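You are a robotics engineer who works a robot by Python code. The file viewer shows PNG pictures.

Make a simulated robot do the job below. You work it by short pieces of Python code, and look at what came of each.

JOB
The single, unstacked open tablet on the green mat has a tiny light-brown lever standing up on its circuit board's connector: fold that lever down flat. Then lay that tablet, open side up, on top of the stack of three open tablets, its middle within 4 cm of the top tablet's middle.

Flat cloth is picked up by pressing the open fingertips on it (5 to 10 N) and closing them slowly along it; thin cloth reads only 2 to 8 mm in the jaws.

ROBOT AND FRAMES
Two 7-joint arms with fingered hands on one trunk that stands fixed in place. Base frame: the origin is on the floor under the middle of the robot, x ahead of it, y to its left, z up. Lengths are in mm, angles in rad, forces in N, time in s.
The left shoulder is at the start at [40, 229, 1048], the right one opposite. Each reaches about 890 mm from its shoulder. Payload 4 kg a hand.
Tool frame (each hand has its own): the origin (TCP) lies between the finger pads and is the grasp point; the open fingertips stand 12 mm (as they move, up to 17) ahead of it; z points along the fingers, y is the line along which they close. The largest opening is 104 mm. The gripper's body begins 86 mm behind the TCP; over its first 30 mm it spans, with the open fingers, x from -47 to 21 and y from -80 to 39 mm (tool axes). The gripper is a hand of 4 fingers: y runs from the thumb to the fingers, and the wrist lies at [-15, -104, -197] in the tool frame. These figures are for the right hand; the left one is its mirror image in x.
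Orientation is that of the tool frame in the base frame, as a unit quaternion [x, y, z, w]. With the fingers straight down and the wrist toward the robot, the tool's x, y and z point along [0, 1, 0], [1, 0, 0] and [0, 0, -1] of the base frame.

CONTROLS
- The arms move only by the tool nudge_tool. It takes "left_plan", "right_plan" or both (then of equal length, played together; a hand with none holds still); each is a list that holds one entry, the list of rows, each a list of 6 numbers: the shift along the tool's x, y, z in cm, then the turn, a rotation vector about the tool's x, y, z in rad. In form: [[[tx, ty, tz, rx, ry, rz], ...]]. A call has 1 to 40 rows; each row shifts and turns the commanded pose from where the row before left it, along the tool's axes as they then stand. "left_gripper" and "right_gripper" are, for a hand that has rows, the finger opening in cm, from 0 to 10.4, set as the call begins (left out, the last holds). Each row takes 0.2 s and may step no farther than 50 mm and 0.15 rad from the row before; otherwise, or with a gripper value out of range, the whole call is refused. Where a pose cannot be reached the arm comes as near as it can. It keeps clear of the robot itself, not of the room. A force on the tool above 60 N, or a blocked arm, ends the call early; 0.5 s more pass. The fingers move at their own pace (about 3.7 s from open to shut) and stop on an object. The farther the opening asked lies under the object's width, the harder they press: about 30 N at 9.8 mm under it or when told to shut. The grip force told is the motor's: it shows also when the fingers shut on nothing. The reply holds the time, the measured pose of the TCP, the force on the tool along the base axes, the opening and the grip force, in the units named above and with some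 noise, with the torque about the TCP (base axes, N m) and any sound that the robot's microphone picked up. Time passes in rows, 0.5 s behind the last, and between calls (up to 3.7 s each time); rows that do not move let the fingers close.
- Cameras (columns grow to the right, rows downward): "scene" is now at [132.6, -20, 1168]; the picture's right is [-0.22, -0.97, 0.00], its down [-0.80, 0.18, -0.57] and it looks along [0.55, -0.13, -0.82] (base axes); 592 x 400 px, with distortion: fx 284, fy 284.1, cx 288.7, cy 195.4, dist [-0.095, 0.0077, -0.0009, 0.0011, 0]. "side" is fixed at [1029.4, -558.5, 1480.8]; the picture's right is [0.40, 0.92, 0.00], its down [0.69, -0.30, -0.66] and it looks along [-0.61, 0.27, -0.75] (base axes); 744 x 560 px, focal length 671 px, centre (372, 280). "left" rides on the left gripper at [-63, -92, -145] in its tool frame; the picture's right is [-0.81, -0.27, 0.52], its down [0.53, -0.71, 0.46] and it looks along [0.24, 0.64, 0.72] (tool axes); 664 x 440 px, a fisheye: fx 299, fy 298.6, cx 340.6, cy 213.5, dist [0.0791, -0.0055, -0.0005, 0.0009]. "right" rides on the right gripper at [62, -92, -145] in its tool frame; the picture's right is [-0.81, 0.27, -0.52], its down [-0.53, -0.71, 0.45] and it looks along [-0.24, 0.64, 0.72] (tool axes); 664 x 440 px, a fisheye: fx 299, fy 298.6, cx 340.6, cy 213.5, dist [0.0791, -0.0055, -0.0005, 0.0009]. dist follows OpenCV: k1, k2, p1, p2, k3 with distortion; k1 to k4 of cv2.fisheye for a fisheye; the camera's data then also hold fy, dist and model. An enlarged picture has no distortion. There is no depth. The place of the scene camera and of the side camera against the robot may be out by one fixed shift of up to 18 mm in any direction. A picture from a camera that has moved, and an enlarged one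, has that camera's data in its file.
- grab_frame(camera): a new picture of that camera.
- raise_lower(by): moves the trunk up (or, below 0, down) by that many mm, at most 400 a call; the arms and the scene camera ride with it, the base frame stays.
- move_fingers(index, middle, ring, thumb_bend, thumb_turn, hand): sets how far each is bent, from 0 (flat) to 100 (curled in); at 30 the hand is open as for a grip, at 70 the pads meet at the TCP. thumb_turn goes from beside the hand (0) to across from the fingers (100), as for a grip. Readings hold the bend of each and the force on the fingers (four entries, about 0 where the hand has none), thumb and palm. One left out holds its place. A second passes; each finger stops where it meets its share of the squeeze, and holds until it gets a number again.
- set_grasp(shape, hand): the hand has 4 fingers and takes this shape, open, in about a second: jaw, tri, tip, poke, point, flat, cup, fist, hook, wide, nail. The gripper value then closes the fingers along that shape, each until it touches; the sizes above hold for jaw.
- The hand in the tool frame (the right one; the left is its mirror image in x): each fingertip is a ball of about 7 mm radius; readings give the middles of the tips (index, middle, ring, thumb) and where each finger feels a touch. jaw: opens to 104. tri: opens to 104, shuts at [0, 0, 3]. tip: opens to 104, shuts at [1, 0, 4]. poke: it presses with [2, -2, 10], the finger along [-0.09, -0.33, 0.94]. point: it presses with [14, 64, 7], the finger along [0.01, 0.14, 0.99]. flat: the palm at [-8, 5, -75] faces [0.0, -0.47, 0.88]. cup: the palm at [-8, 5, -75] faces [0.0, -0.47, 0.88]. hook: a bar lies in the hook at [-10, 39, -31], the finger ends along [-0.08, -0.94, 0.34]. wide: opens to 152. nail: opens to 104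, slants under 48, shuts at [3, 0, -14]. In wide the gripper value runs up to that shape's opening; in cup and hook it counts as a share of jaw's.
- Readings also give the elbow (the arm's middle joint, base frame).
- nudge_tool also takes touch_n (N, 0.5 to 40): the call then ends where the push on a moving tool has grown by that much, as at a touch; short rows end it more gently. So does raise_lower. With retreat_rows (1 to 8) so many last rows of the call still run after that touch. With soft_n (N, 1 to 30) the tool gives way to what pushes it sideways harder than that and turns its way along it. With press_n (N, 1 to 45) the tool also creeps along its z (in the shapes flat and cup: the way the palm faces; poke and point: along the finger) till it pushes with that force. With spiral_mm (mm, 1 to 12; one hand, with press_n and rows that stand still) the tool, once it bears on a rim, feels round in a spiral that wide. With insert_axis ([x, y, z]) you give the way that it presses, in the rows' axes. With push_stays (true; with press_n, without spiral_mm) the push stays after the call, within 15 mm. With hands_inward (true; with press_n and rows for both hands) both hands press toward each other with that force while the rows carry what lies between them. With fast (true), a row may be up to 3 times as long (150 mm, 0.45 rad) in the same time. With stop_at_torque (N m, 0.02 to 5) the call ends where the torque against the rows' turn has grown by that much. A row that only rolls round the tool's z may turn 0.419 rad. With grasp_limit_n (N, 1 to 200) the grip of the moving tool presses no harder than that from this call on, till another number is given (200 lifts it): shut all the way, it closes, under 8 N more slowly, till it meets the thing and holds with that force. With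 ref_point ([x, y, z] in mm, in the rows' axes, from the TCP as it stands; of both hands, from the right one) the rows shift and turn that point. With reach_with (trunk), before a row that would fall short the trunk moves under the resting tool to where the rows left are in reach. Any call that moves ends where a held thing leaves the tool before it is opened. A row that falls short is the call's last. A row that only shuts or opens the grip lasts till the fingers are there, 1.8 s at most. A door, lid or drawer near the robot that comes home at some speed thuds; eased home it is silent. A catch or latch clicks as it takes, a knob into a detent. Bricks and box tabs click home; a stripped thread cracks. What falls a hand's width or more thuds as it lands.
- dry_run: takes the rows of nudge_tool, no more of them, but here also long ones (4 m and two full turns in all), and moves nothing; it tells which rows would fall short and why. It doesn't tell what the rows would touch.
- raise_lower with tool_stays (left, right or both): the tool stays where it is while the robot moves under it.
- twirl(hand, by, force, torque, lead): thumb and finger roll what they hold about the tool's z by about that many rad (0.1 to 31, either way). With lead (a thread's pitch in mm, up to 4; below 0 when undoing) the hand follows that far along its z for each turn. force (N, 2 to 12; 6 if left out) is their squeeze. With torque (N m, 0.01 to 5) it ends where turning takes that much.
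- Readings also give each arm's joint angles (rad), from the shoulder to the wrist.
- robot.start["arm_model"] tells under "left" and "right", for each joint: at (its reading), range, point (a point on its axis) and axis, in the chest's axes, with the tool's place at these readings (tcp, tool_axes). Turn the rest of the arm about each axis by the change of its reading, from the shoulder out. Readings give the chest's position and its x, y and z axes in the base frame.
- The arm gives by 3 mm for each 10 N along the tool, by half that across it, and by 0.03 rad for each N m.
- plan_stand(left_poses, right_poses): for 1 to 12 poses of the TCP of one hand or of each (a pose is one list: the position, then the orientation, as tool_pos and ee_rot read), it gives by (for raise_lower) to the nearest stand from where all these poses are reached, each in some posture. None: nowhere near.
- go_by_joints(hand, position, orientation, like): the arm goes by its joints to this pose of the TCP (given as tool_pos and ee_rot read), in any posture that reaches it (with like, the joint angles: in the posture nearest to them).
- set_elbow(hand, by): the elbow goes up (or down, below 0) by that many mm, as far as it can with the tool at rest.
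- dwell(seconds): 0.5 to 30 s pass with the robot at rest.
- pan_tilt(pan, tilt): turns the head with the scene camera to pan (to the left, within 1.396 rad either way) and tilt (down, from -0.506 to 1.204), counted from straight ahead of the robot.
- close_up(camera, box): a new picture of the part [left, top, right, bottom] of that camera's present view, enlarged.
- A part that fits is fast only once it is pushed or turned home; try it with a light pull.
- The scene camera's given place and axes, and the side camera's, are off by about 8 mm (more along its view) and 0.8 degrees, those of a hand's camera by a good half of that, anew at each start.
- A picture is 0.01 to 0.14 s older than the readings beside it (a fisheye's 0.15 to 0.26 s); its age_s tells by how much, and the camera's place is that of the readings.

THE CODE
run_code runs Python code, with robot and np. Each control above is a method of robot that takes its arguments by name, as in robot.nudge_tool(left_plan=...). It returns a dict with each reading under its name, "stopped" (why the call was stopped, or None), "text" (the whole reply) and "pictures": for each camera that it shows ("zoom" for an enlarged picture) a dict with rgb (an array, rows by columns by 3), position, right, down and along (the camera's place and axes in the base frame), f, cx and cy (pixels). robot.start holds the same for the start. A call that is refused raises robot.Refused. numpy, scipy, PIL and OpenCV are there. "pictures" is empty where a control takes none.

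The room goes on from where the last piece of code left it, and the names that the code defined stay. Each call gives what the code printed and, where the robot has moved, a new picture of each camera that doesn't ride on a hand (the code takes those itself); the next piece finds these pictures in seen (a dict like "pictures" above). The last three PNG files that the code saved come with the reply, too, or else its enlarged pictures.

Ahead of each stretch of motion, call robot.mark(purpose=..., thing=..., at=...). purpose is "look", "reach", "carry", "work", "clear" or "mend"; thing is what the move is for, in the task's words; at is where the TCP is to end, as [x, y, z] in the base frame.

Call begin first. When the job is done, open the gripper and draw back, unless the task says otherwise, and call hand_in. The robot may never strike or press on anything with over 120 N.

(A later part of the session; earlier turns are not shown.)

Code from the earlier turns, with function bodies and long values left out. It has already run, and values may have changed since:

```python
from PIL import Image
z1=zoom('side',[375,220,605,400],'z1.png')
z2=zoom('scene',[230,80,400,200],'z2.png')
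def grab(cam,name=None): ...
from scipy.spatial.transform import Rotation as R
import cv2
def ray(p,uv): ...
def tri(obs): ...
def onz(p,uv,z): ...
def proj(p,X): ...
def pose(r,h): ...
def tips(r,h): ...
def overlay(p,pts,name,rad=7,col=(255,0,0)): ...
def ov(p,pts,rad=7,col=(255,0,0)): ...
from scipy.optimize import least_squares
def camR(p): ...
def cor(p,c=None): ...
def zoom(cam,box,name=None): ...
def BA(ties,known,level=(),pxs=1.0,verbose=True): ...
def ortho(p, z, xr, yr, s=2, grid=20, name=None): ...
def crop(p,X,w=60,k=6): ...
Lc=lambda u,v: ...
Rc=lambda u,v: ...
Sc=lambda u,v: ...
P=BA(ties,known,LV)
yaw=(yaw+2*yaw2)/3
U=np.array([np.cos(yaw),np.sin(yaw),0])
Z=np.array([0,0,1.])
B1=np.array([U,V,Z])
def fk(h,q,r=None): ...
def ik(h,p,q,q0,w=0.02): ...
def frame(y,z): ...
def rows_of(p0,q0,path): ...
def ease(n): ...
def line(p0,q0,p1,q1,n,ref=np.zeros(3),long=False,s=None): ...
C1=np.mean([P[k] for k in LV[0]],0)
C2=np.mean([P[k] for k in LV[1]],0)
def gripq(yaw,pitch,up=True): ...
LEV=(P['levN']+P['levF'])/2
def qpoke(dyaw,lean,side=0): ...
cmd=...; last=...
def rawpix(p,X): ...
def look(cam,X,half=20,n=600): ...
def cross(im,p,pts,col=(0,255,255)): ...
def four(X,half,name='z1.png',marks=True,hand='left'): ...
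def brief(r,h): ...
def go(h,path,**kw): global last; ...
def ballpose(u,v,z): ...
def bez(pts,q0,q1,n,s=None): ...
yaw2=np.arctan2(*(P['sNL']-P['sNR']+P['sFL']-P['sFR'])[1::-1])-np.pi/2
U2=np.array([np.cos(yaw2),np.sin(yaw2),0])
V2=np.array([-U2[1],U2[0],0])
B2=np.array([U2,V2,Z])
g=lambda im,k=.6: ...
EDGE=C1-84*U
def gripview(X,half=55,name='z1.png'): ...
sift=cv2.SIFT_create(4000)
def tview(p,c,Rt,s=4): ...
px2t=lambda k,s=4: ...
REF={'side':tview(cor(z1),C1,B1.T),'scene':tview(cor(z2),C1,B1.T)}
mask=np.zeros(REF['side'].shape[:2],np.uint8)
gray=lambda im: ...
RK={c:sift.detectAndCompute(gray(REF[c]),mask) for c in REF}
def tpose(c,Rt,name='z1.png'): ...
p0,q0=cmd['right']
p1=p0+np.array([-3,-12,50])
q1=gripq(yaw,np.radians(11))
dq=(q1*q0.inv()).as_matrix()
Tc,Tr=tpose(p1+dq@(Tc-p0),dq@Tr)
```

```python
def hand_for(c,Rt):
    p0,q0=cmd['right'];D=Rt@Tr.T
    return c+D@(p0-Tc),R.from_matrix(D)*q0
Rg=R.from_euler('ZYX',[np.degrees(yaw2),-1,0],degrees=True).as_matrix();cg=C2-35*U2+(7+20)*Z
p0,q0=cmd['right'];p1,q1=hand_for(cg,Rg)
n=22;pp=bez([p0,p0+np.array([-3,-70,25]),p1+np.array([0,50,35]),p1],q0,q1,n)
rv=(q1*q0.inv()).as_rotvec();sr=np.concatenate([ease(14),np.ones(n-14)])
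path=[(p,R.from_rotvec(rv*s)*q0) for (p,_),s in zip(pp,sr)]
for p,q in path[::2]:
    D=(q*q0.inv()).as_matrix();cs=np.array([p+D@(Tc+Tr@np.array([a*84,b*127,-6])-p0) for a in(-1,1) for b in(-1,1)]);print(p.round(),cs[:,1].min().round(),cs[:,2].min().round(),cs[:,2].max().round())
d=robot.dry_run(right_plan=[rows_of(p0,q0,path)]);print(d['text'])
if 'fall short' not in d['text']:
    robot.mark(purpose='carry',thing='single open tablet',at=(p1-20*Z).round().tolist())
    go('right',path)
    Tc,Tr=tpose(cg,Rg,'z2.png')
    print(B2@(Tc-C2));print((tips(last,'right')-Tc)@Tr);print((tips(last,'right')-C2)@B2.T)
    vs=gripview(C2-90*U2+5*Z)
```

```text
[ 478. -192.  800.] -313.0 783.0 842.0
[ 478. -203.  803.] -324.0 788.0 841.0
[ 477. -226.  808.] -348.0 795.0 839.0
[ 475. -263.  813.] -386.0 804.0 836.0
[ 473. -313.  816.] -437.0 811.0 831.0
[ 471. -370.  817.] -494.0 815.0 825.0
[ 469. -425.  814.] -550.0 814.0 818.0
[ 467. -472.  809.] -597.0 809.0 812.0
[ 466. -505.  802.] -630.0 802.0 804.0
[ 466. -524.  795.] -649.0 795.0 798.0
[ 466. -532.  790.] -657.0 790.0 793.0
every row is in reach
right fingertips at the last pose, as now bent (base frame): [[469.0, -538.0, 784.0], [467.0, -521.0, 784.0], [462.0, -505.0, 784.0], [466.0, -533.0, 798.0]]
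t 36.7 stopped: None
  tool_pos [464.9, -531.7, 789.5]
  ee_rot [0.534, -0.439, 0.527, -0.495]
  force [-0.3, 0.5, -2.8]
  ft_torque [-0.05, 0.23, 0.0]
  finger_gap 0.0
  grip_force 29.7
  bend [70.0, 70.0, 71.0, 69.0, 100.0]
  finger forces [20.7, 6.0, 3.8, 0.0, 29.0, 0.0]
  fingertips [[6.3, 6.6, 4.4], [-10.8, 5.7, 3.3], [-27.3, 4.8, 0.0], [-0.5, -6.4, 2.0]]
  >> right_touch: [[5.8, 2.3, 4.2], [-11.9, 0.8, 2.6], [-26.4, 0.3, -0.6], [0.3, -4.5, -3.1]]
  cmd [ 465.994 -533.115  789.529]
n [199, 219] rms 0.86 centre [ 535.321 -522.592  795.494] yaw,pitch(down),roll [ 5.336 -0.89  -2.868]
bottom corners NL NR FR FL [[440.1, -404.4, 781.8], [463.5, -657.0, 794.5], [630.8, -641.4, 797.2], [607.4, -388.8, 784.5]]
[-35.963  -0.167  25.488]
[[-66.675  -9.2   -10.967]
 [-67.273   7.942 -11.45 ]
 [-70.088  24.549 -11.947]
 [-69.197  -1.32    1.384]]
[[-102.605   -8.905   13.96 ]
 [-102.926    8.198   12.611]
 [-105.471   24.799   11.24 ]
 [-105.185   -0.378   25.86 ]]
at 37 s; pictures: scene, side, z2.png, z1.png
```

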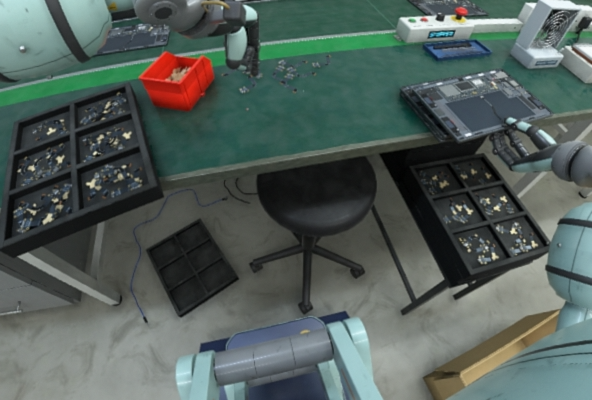

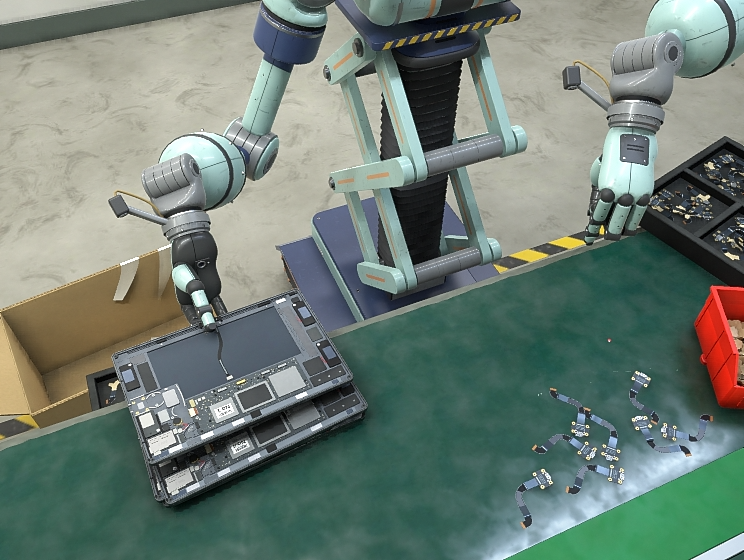

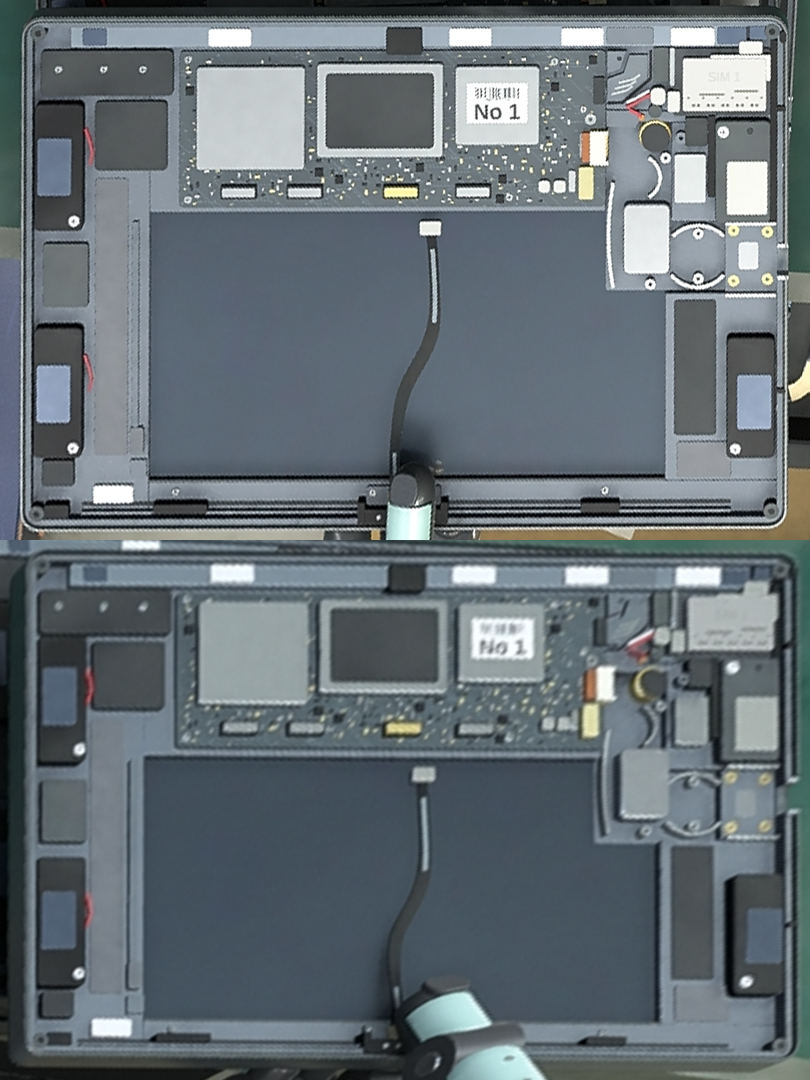

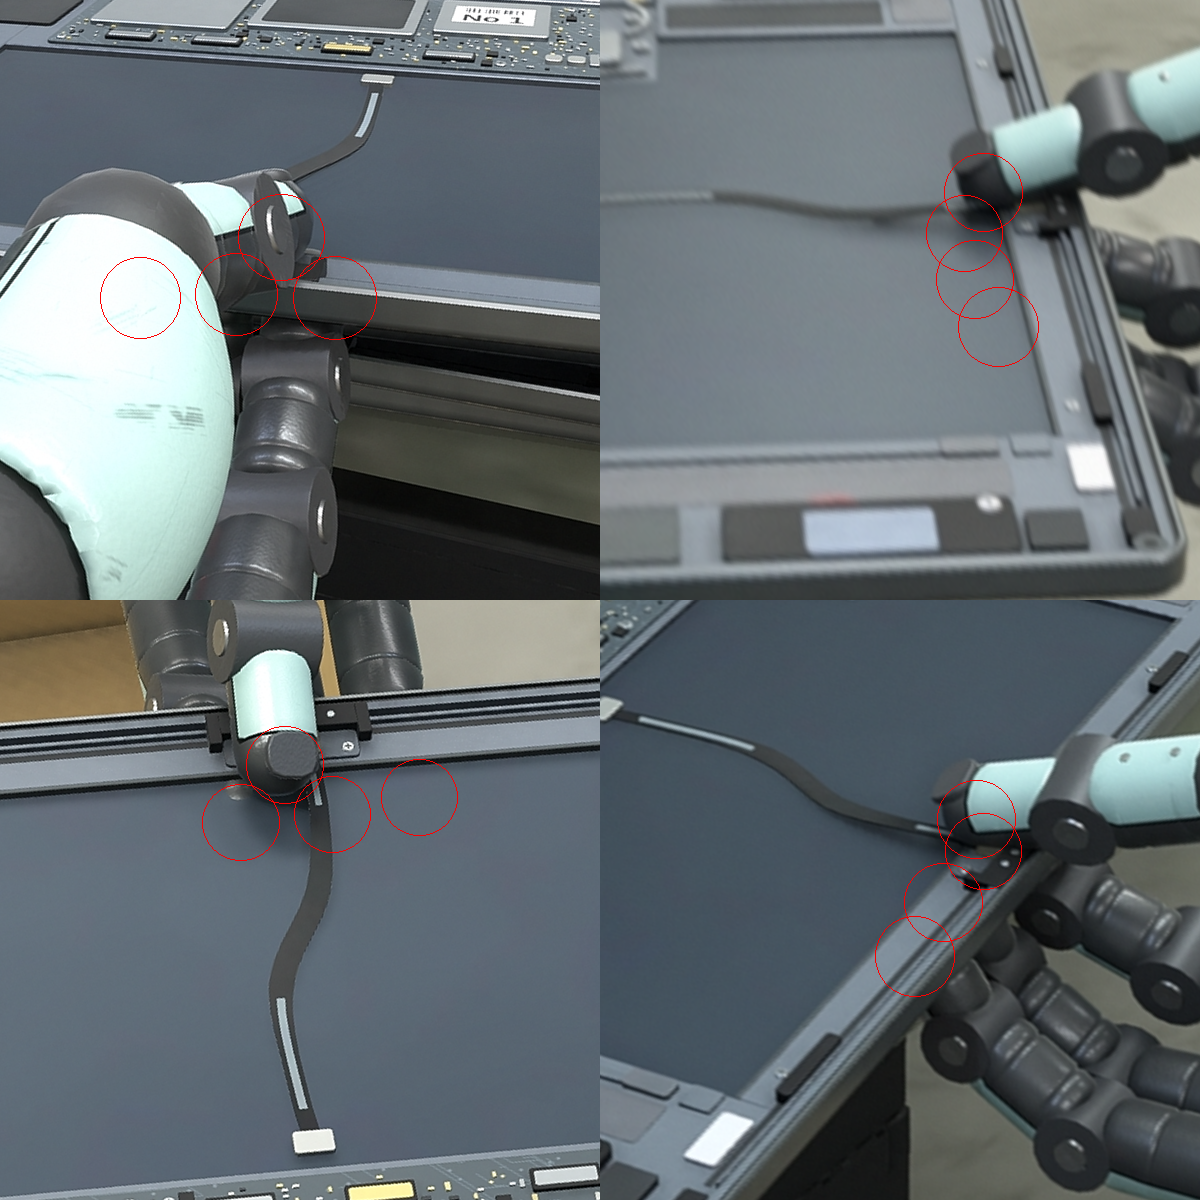

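```python
Rg=R.from_euler('ZYX',[6.0,-.2,-.7],degrees=True).as_matrix();cg=C2-32*U2+(7+2.5)*Z
p0,q0=cmd['right'];p1,q1=hand_for(cg,Rg)
path=bez([p0,np.array([p1[0],p1[1],p0[2]-5]),p1],q0,q1,8)+[(p1-Z*.6*i,q1) for i in range(1,8)]
robot.mark(purpose='carry',thing='single open tablet',at=(p1-2.5*Z).round().tolist())
go('right',path,touch_n=2)
Tc,Tr=tpose(cg-2.5*Z,Rg,'z2.png')
print(B2@(Tc-C2));print((tips(last,'right')-C2)@B2.T)
w=[look('right',C2-100*U2-80*V2,60),look('left',C2+127*V2-15*U2,115),look('side',C2+20*U2,150),look('scene',C2-20*U2+20*V2,160)]
Image.fromarray(np.vstack([np.hstack([v['rgb'] for v in w[:2]]),np.hstack([v['rgb'] for v in w[2:]])])).save('z1.png')
```

```text
t 40.1 stopped: stopped in row 15 (right hand): the force on the tool changed by as much as was asked; the commanded pose now lies on the row's line, as far along as the tool got
  tool_pos [469.2, -532.4, 773.3]
  ee_rot [0.533, -0.447, 0.511, -0.505]
  force [-0.6, -0.4, -1.6]
  ft_torque [0.05, 0.18, 0.01]
  finger_gap 0.0
  grip_force 29.7
  bend [70.0, 71.0, 71.0, 69.0, 100.0]
  finger forces [20.8, 5.8, 2.7, 0.0, 30.0, 0.1]
  fingertips [[6.3, 6.6, 4.4], [-9.9, 5.7, 3.8], [-28.3, 3.9, -1.4], [-0.5, -6.4, 2.0]]
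  >> right_touch: [[7.4, 1.4, 3.7], [-10.2, 0.8, 2.9], [-27.5, -1.3, 0.1], [-1.3, -4.2, -2.1]]
  >> stopped in row 15 (right hand): the force on the tool changed by as much as was asked; the commanded pose now lies on the row's line, as far along as the tool got
  cmd [ 469.2 -532.4  773.3]
n [170, 171] rms 0.55 centre [ 539.005 -521.484  777.993] yaw,pitch(down),roll [ 6.09  -1.148 -0.01 ]
bottom corners NL NR FR FL [[442.1, -404.1, 770.3], [469.1, -656.7, 770.3], [636.1, -638.8, 773.7], [609.2, -386.3, 773.7]]
[-32.18    0.537   7.987]
[[ -98.349   -9.789   -2.544]
 [ -98.499    6.434   -3.179]
 [-103.207   25.053   -3.271]
 [-100.932   -1.734    9.681]]
at 40 s; pictures: scene, side, z2.png, z1.png
```

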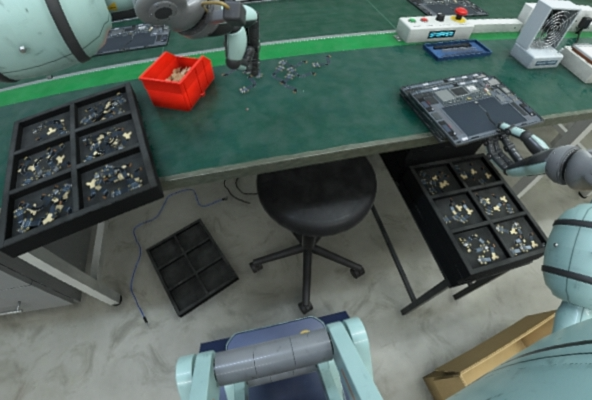

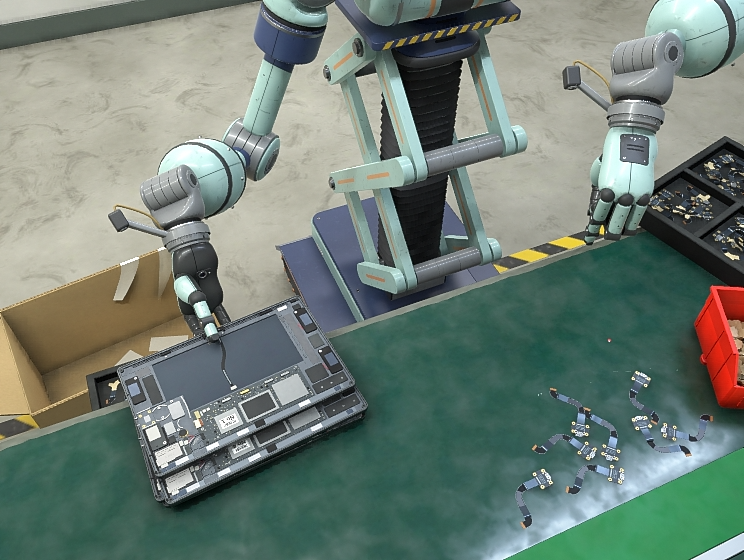

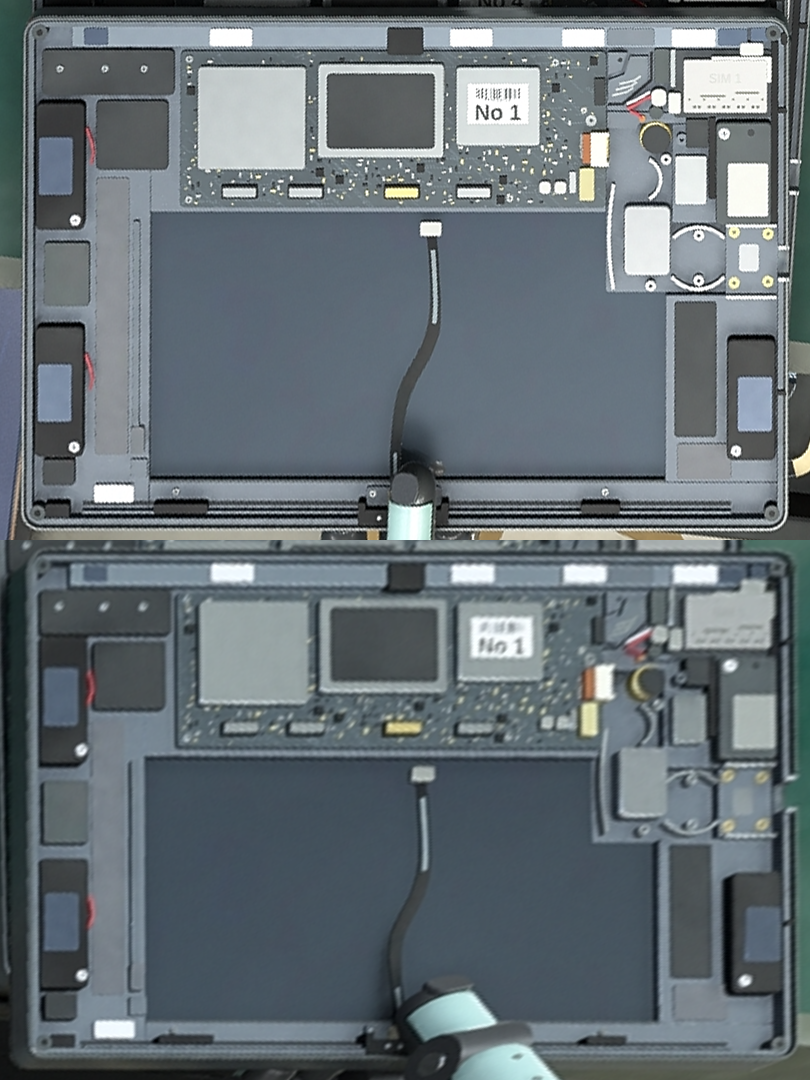

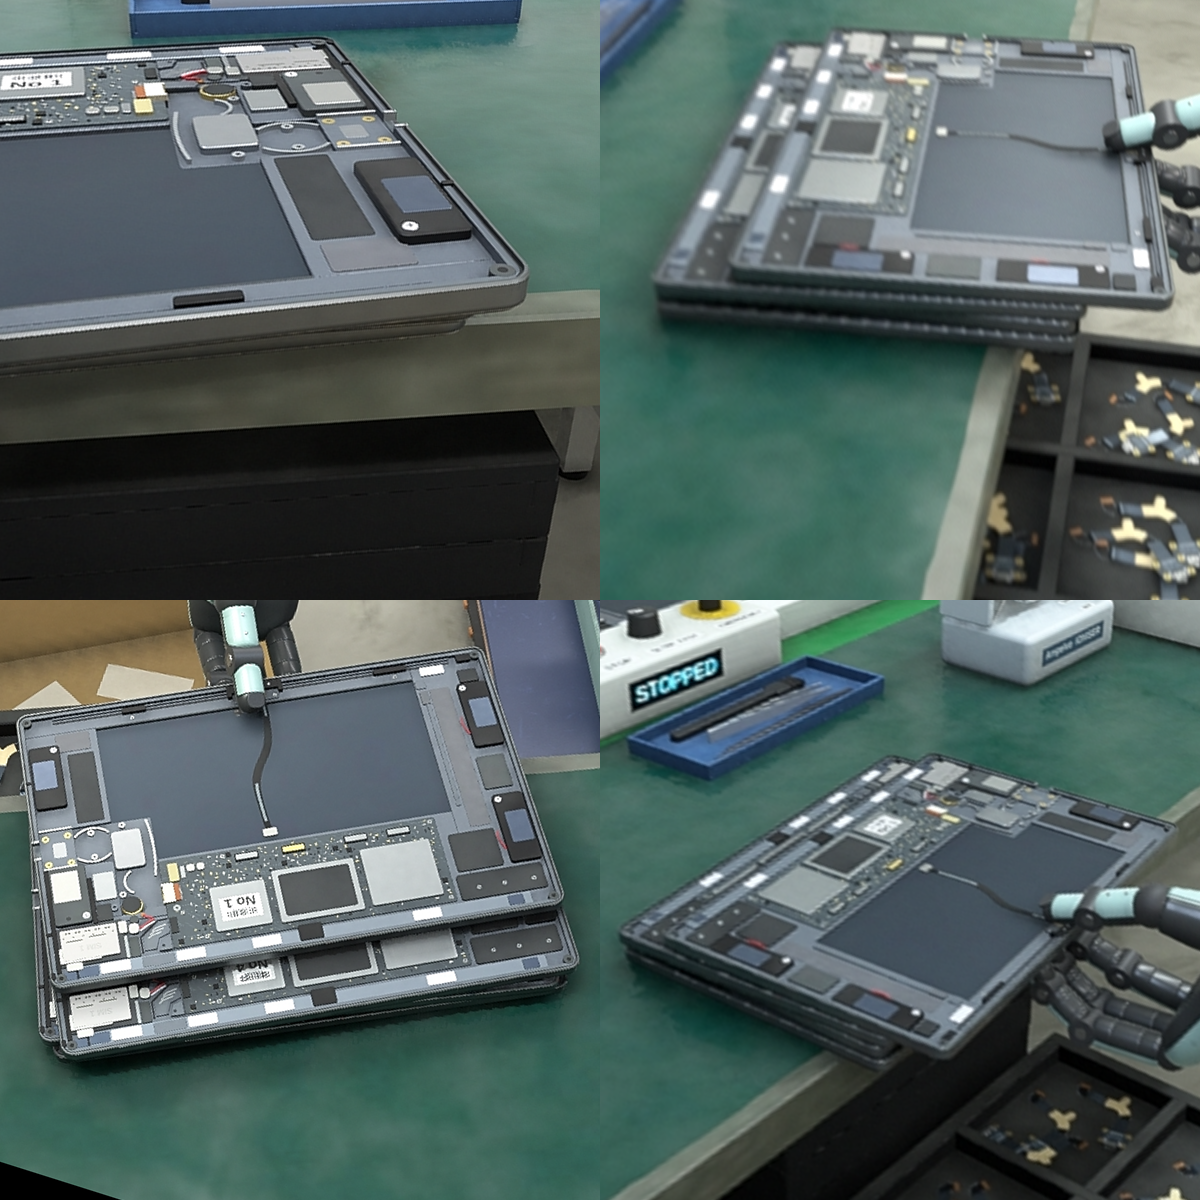

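```python
p0,q0=cmd['right'];pback=p0-85*U2+5*Z
robot.mark(purpose='clear',thing='single open tablet',at=pback.round().tolist())
go('right',[(p0,q0)]*3,right_gripper=2.6)
Tc,Tr=tpose(Tc,Tr,'z2.png')
print(B2@(Tc-C2));print((tips(last,'right')-Tc)@Tr)
vs=gripview(C2-100*U2+5*Z)
```

```text
t 41.9 stopped: None
  tool_pos [468.5, -533.0, 772.4]
  ee_rot [0.534, -0.447, 0.51, -0.505]
  force [0.0, -1.0, -0.1]
  ft_torque [0.01, -0.04, 0.0]
  finger_gap 26.0
  grip_force 0.0
  bend [60.0, 60.0, 60.0, 60.0, 100.0]
  finger forces [0.0, 0.0, 0.0, 0.0, 0.0, 0.0]
  fingertips [[6.7, 20.3, 3.7], [-10.4, 20.2, 3.8], [-28.3, 19.3, -0.8], [-0.5, -21.1, 2.7]]
  >> left_mean force: [0.06, -0.1, 0.06]
  >> right_mean force: [0.04, -0.11, -0.39]
  cmd [ 469.2 -532.4  773.3]
n [202, 182] rms 0.59 centre [ 539.675 -521.862  777.199] yaw,pitch(down),roll [ 6.181 -0.182  0.009]
bottom corners NL NR FR FL [[442.5, -404.6, 771.0], [469.9, -657.2, 770.9], [636.9, -639.1, 771.4], [609.5, -386.6, 771.5]]
[-31.555   0.089   7.193]
[[-67.958 -12.079 -24.047]
 [-67.403   4.947 -25.543]
 [-71.543  22.959 -26.444]
 [-69.783  -0.993  16.457]]
at 42 s; pictures: scene, side, z2.png, z1.png
```

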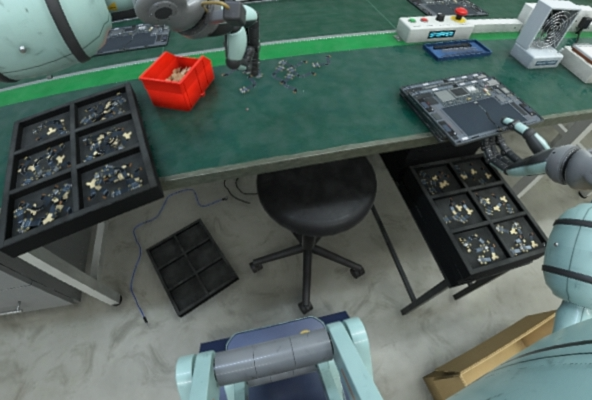

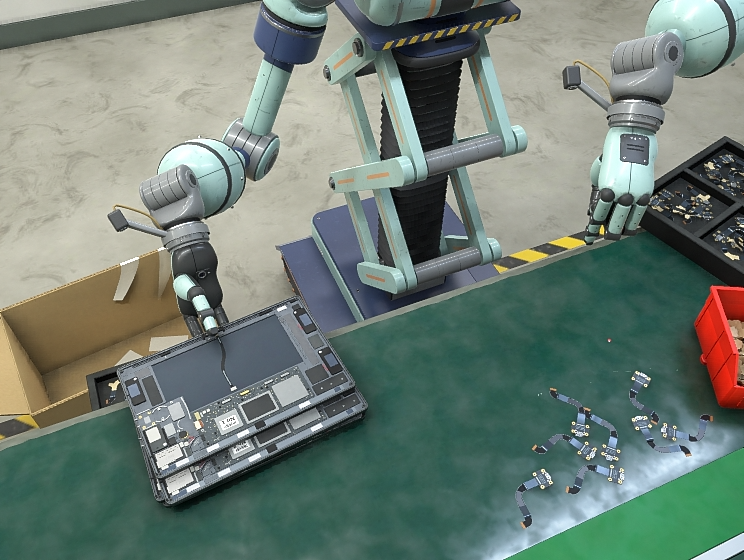

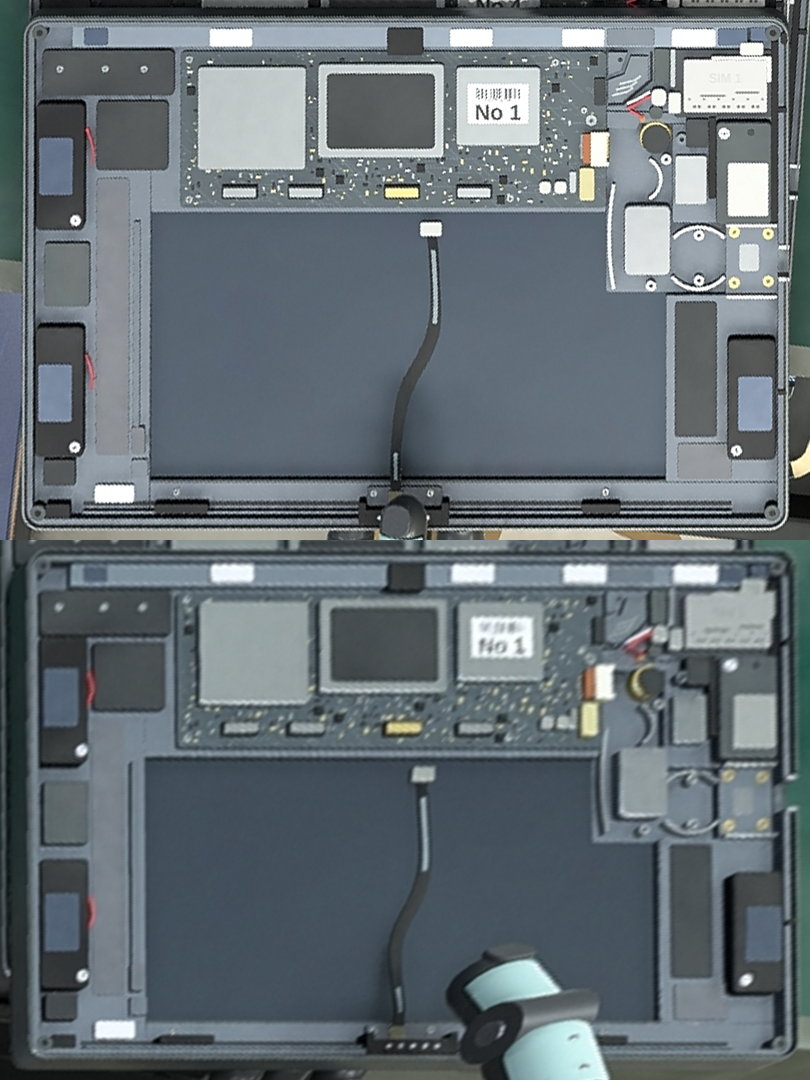

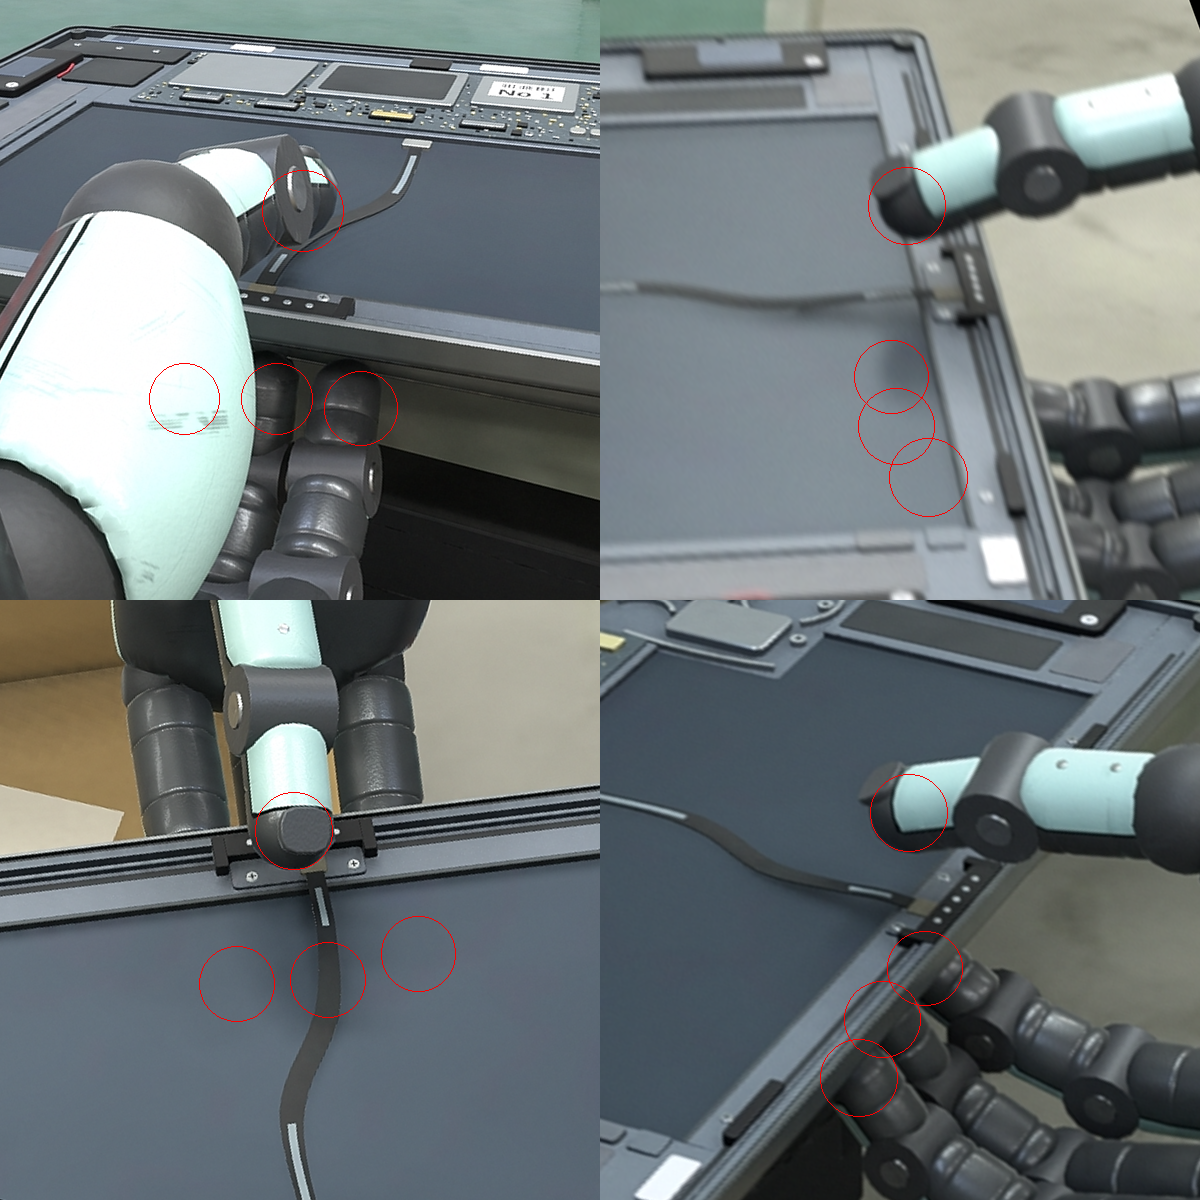

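```python
p0,q0=cmd['right'];path=line(p0,q0,pback,q0,9)
d=robot.dry_run(right_plan=[rows_of(p0,q0,path)]);print(d['text'])
if 'fall short' not in d['text']:
    go('right',path,right_gripper=6)
Tc,Tr=tpose(Tc,Tr,'z2.png');print(B2@(Tc-C2))
LEVn=Tc+Tr@(B1@(LEV-C1))
four(LEVn-1.5*Z,11,marks=False)
zz=zoom('side',[95,275,385,520]);im=cross(zz['rgb'].copy(),cor(zz),[P['sFL'],P['sFR']]);Image.fromarray(im).save('z3.png')
```

```text
every row is in reach
right fingertips at the last pose, as now bent (base frame): [[389.0, -548.0, 759.0], [388.0, -531.0, 757.0], [383.0, -515.0, 756.0], [386.0, -539.0, 799.0]]
t 43.9 stopped: None
  tool_pos [384.5, -540.7, 776.7]
  ee_rot [0.534, -0.447, 0.509, -0.506]
  force [0.1, -0.2, 0.3]
  ft_torque [0.01, 0.01, 0.05]
  finger_gap 57.6
  grip_force 0.0
  bend [47.0, 47.0, 47.0, 48.0, 100.0]
  finger forces [0.0, 0.0, 0.0, 0.1, 0.0, 0.0]
  fingertips [[5.6, 36.5, 4.4], [-12.1, 37.3, 3.2], [-27.9, 37.2, 1.2], [-0.4, -38.6, 3.2]]
  cmd [ 384.696 -541.573  778.3  ]
n [225, 195] rms 0.57 centre [ 539.671 -521.917  777.31 ] yaw,pitch(down),roll [ 6.193 -0.048 -0.012]
bottom corners NL NR FR FL [[442.5, -404.7, 771.2], [469.9, -657.2, 771.3], [636.9, -639.1, 771.4], [609.5, -386.6, 771.4]]
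[-31.565   0.035   7.304]
at 44 s; pictures: scene, side, z2.png, z1.png, z3.png
```

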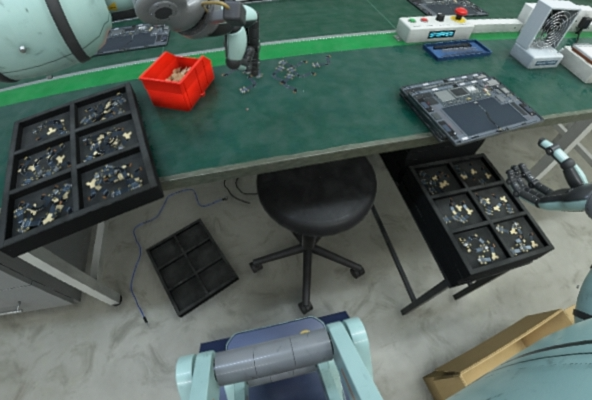

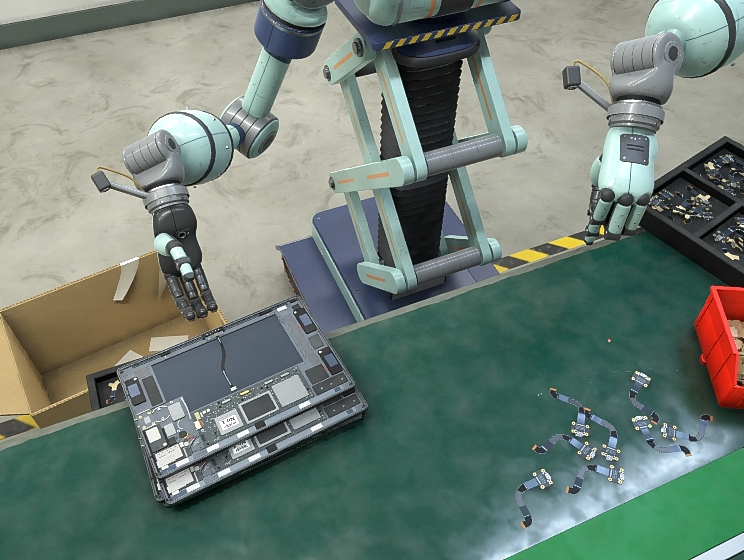

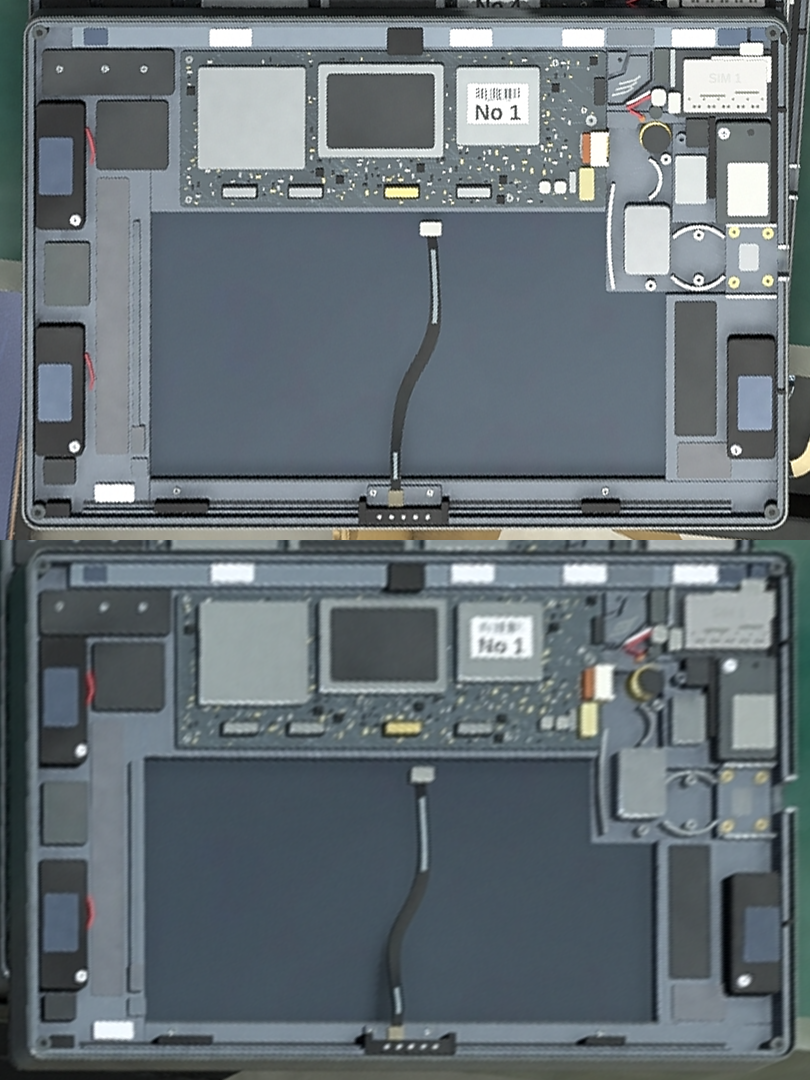

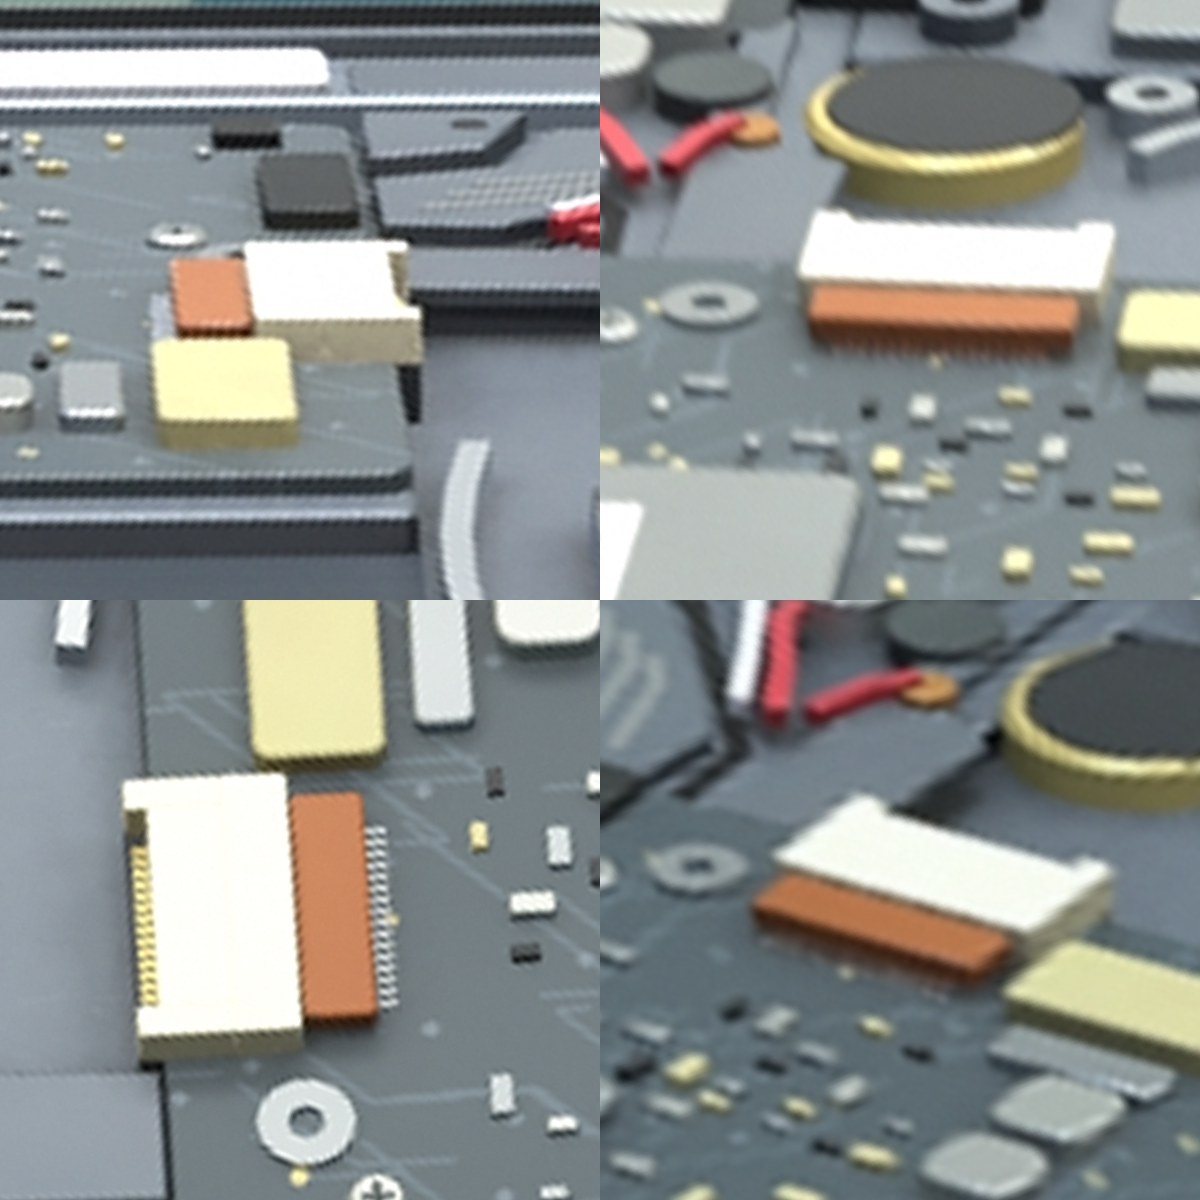

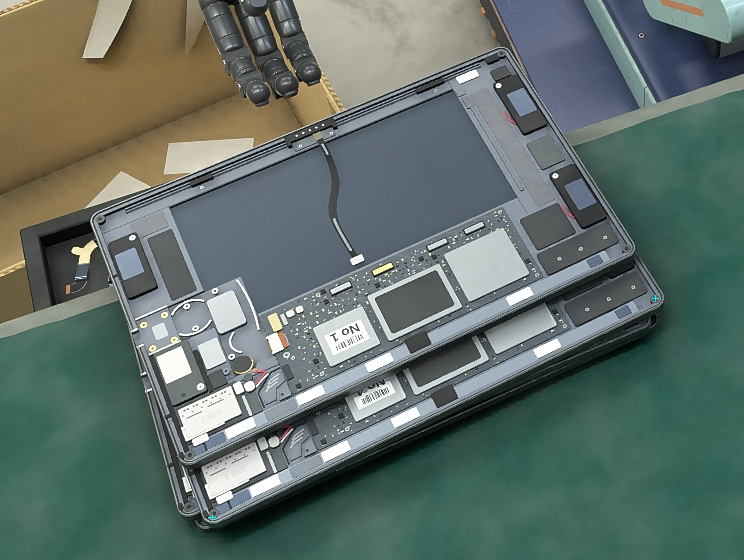

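```python
robot.mark(purpose='clear',thing='light-brown lever',at=[590,-50,885])
last=robot.set_grasp(shape='jaw',hand='left');brief(last,'left')
Tc,Tr=tpose(Tc,Tr,'z2.png');print(B2@(Tc-C2))
```

```text
t 44.8 stopped: None
  tool_pos [590.1, -50.0, 884.7]
  ee_rot [0.869, 0.485, 0.003, 0.093]
  force [0.9, -0.6, -0.2]
  ft_torque [0.0, 0.01, 0.02]
  finger_gap 96.7
  grip_force 0.1
  bend [33.0, 33.0, 36.0, 34.0, 98.0]
  finger forces [0.0, 0.0, 0.1, 0.0, 0.1, 0.0]
  fingertips [[-5.2, 54.6, 4.1], [10.9, 56.2, 3.9], [27.2, 50.8, 2.4], [0.7, -56.1, 2.5]]
n [218, 206] rms 0.56 centre [ 539.653 -521.966  777.174] yaw,pitch(down),roll [ 6.243 -0.165 -0.021]
bottom corners NL NR FR FL [[442.4, -404.9, 770.9], [470.0, -657.3, 771.0], [637.0, -639.1, 771.5], [609.4, -386.6, 771.4]]
[-31.588  -0.012   7.168]
at 45 s; pictures: scene, side, z2.png
```

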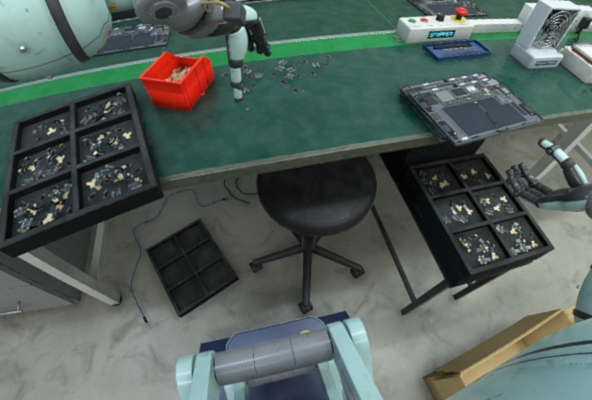

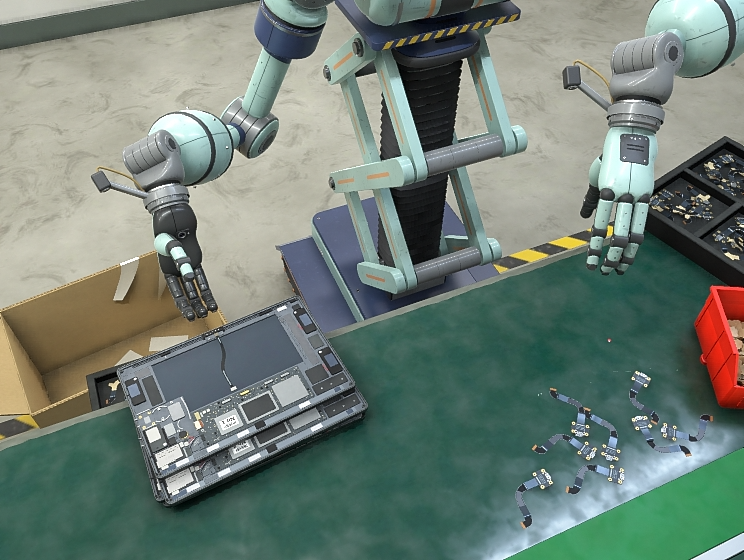

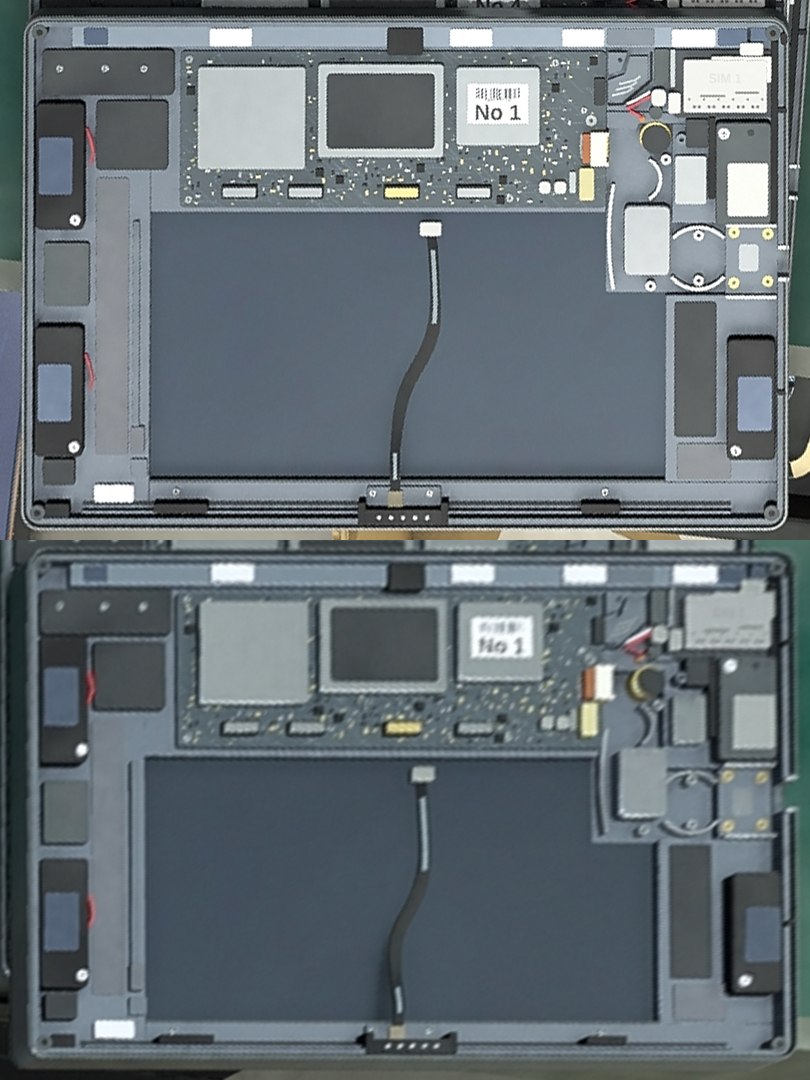

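Request:
hand_in()

```text
Handed in.
```

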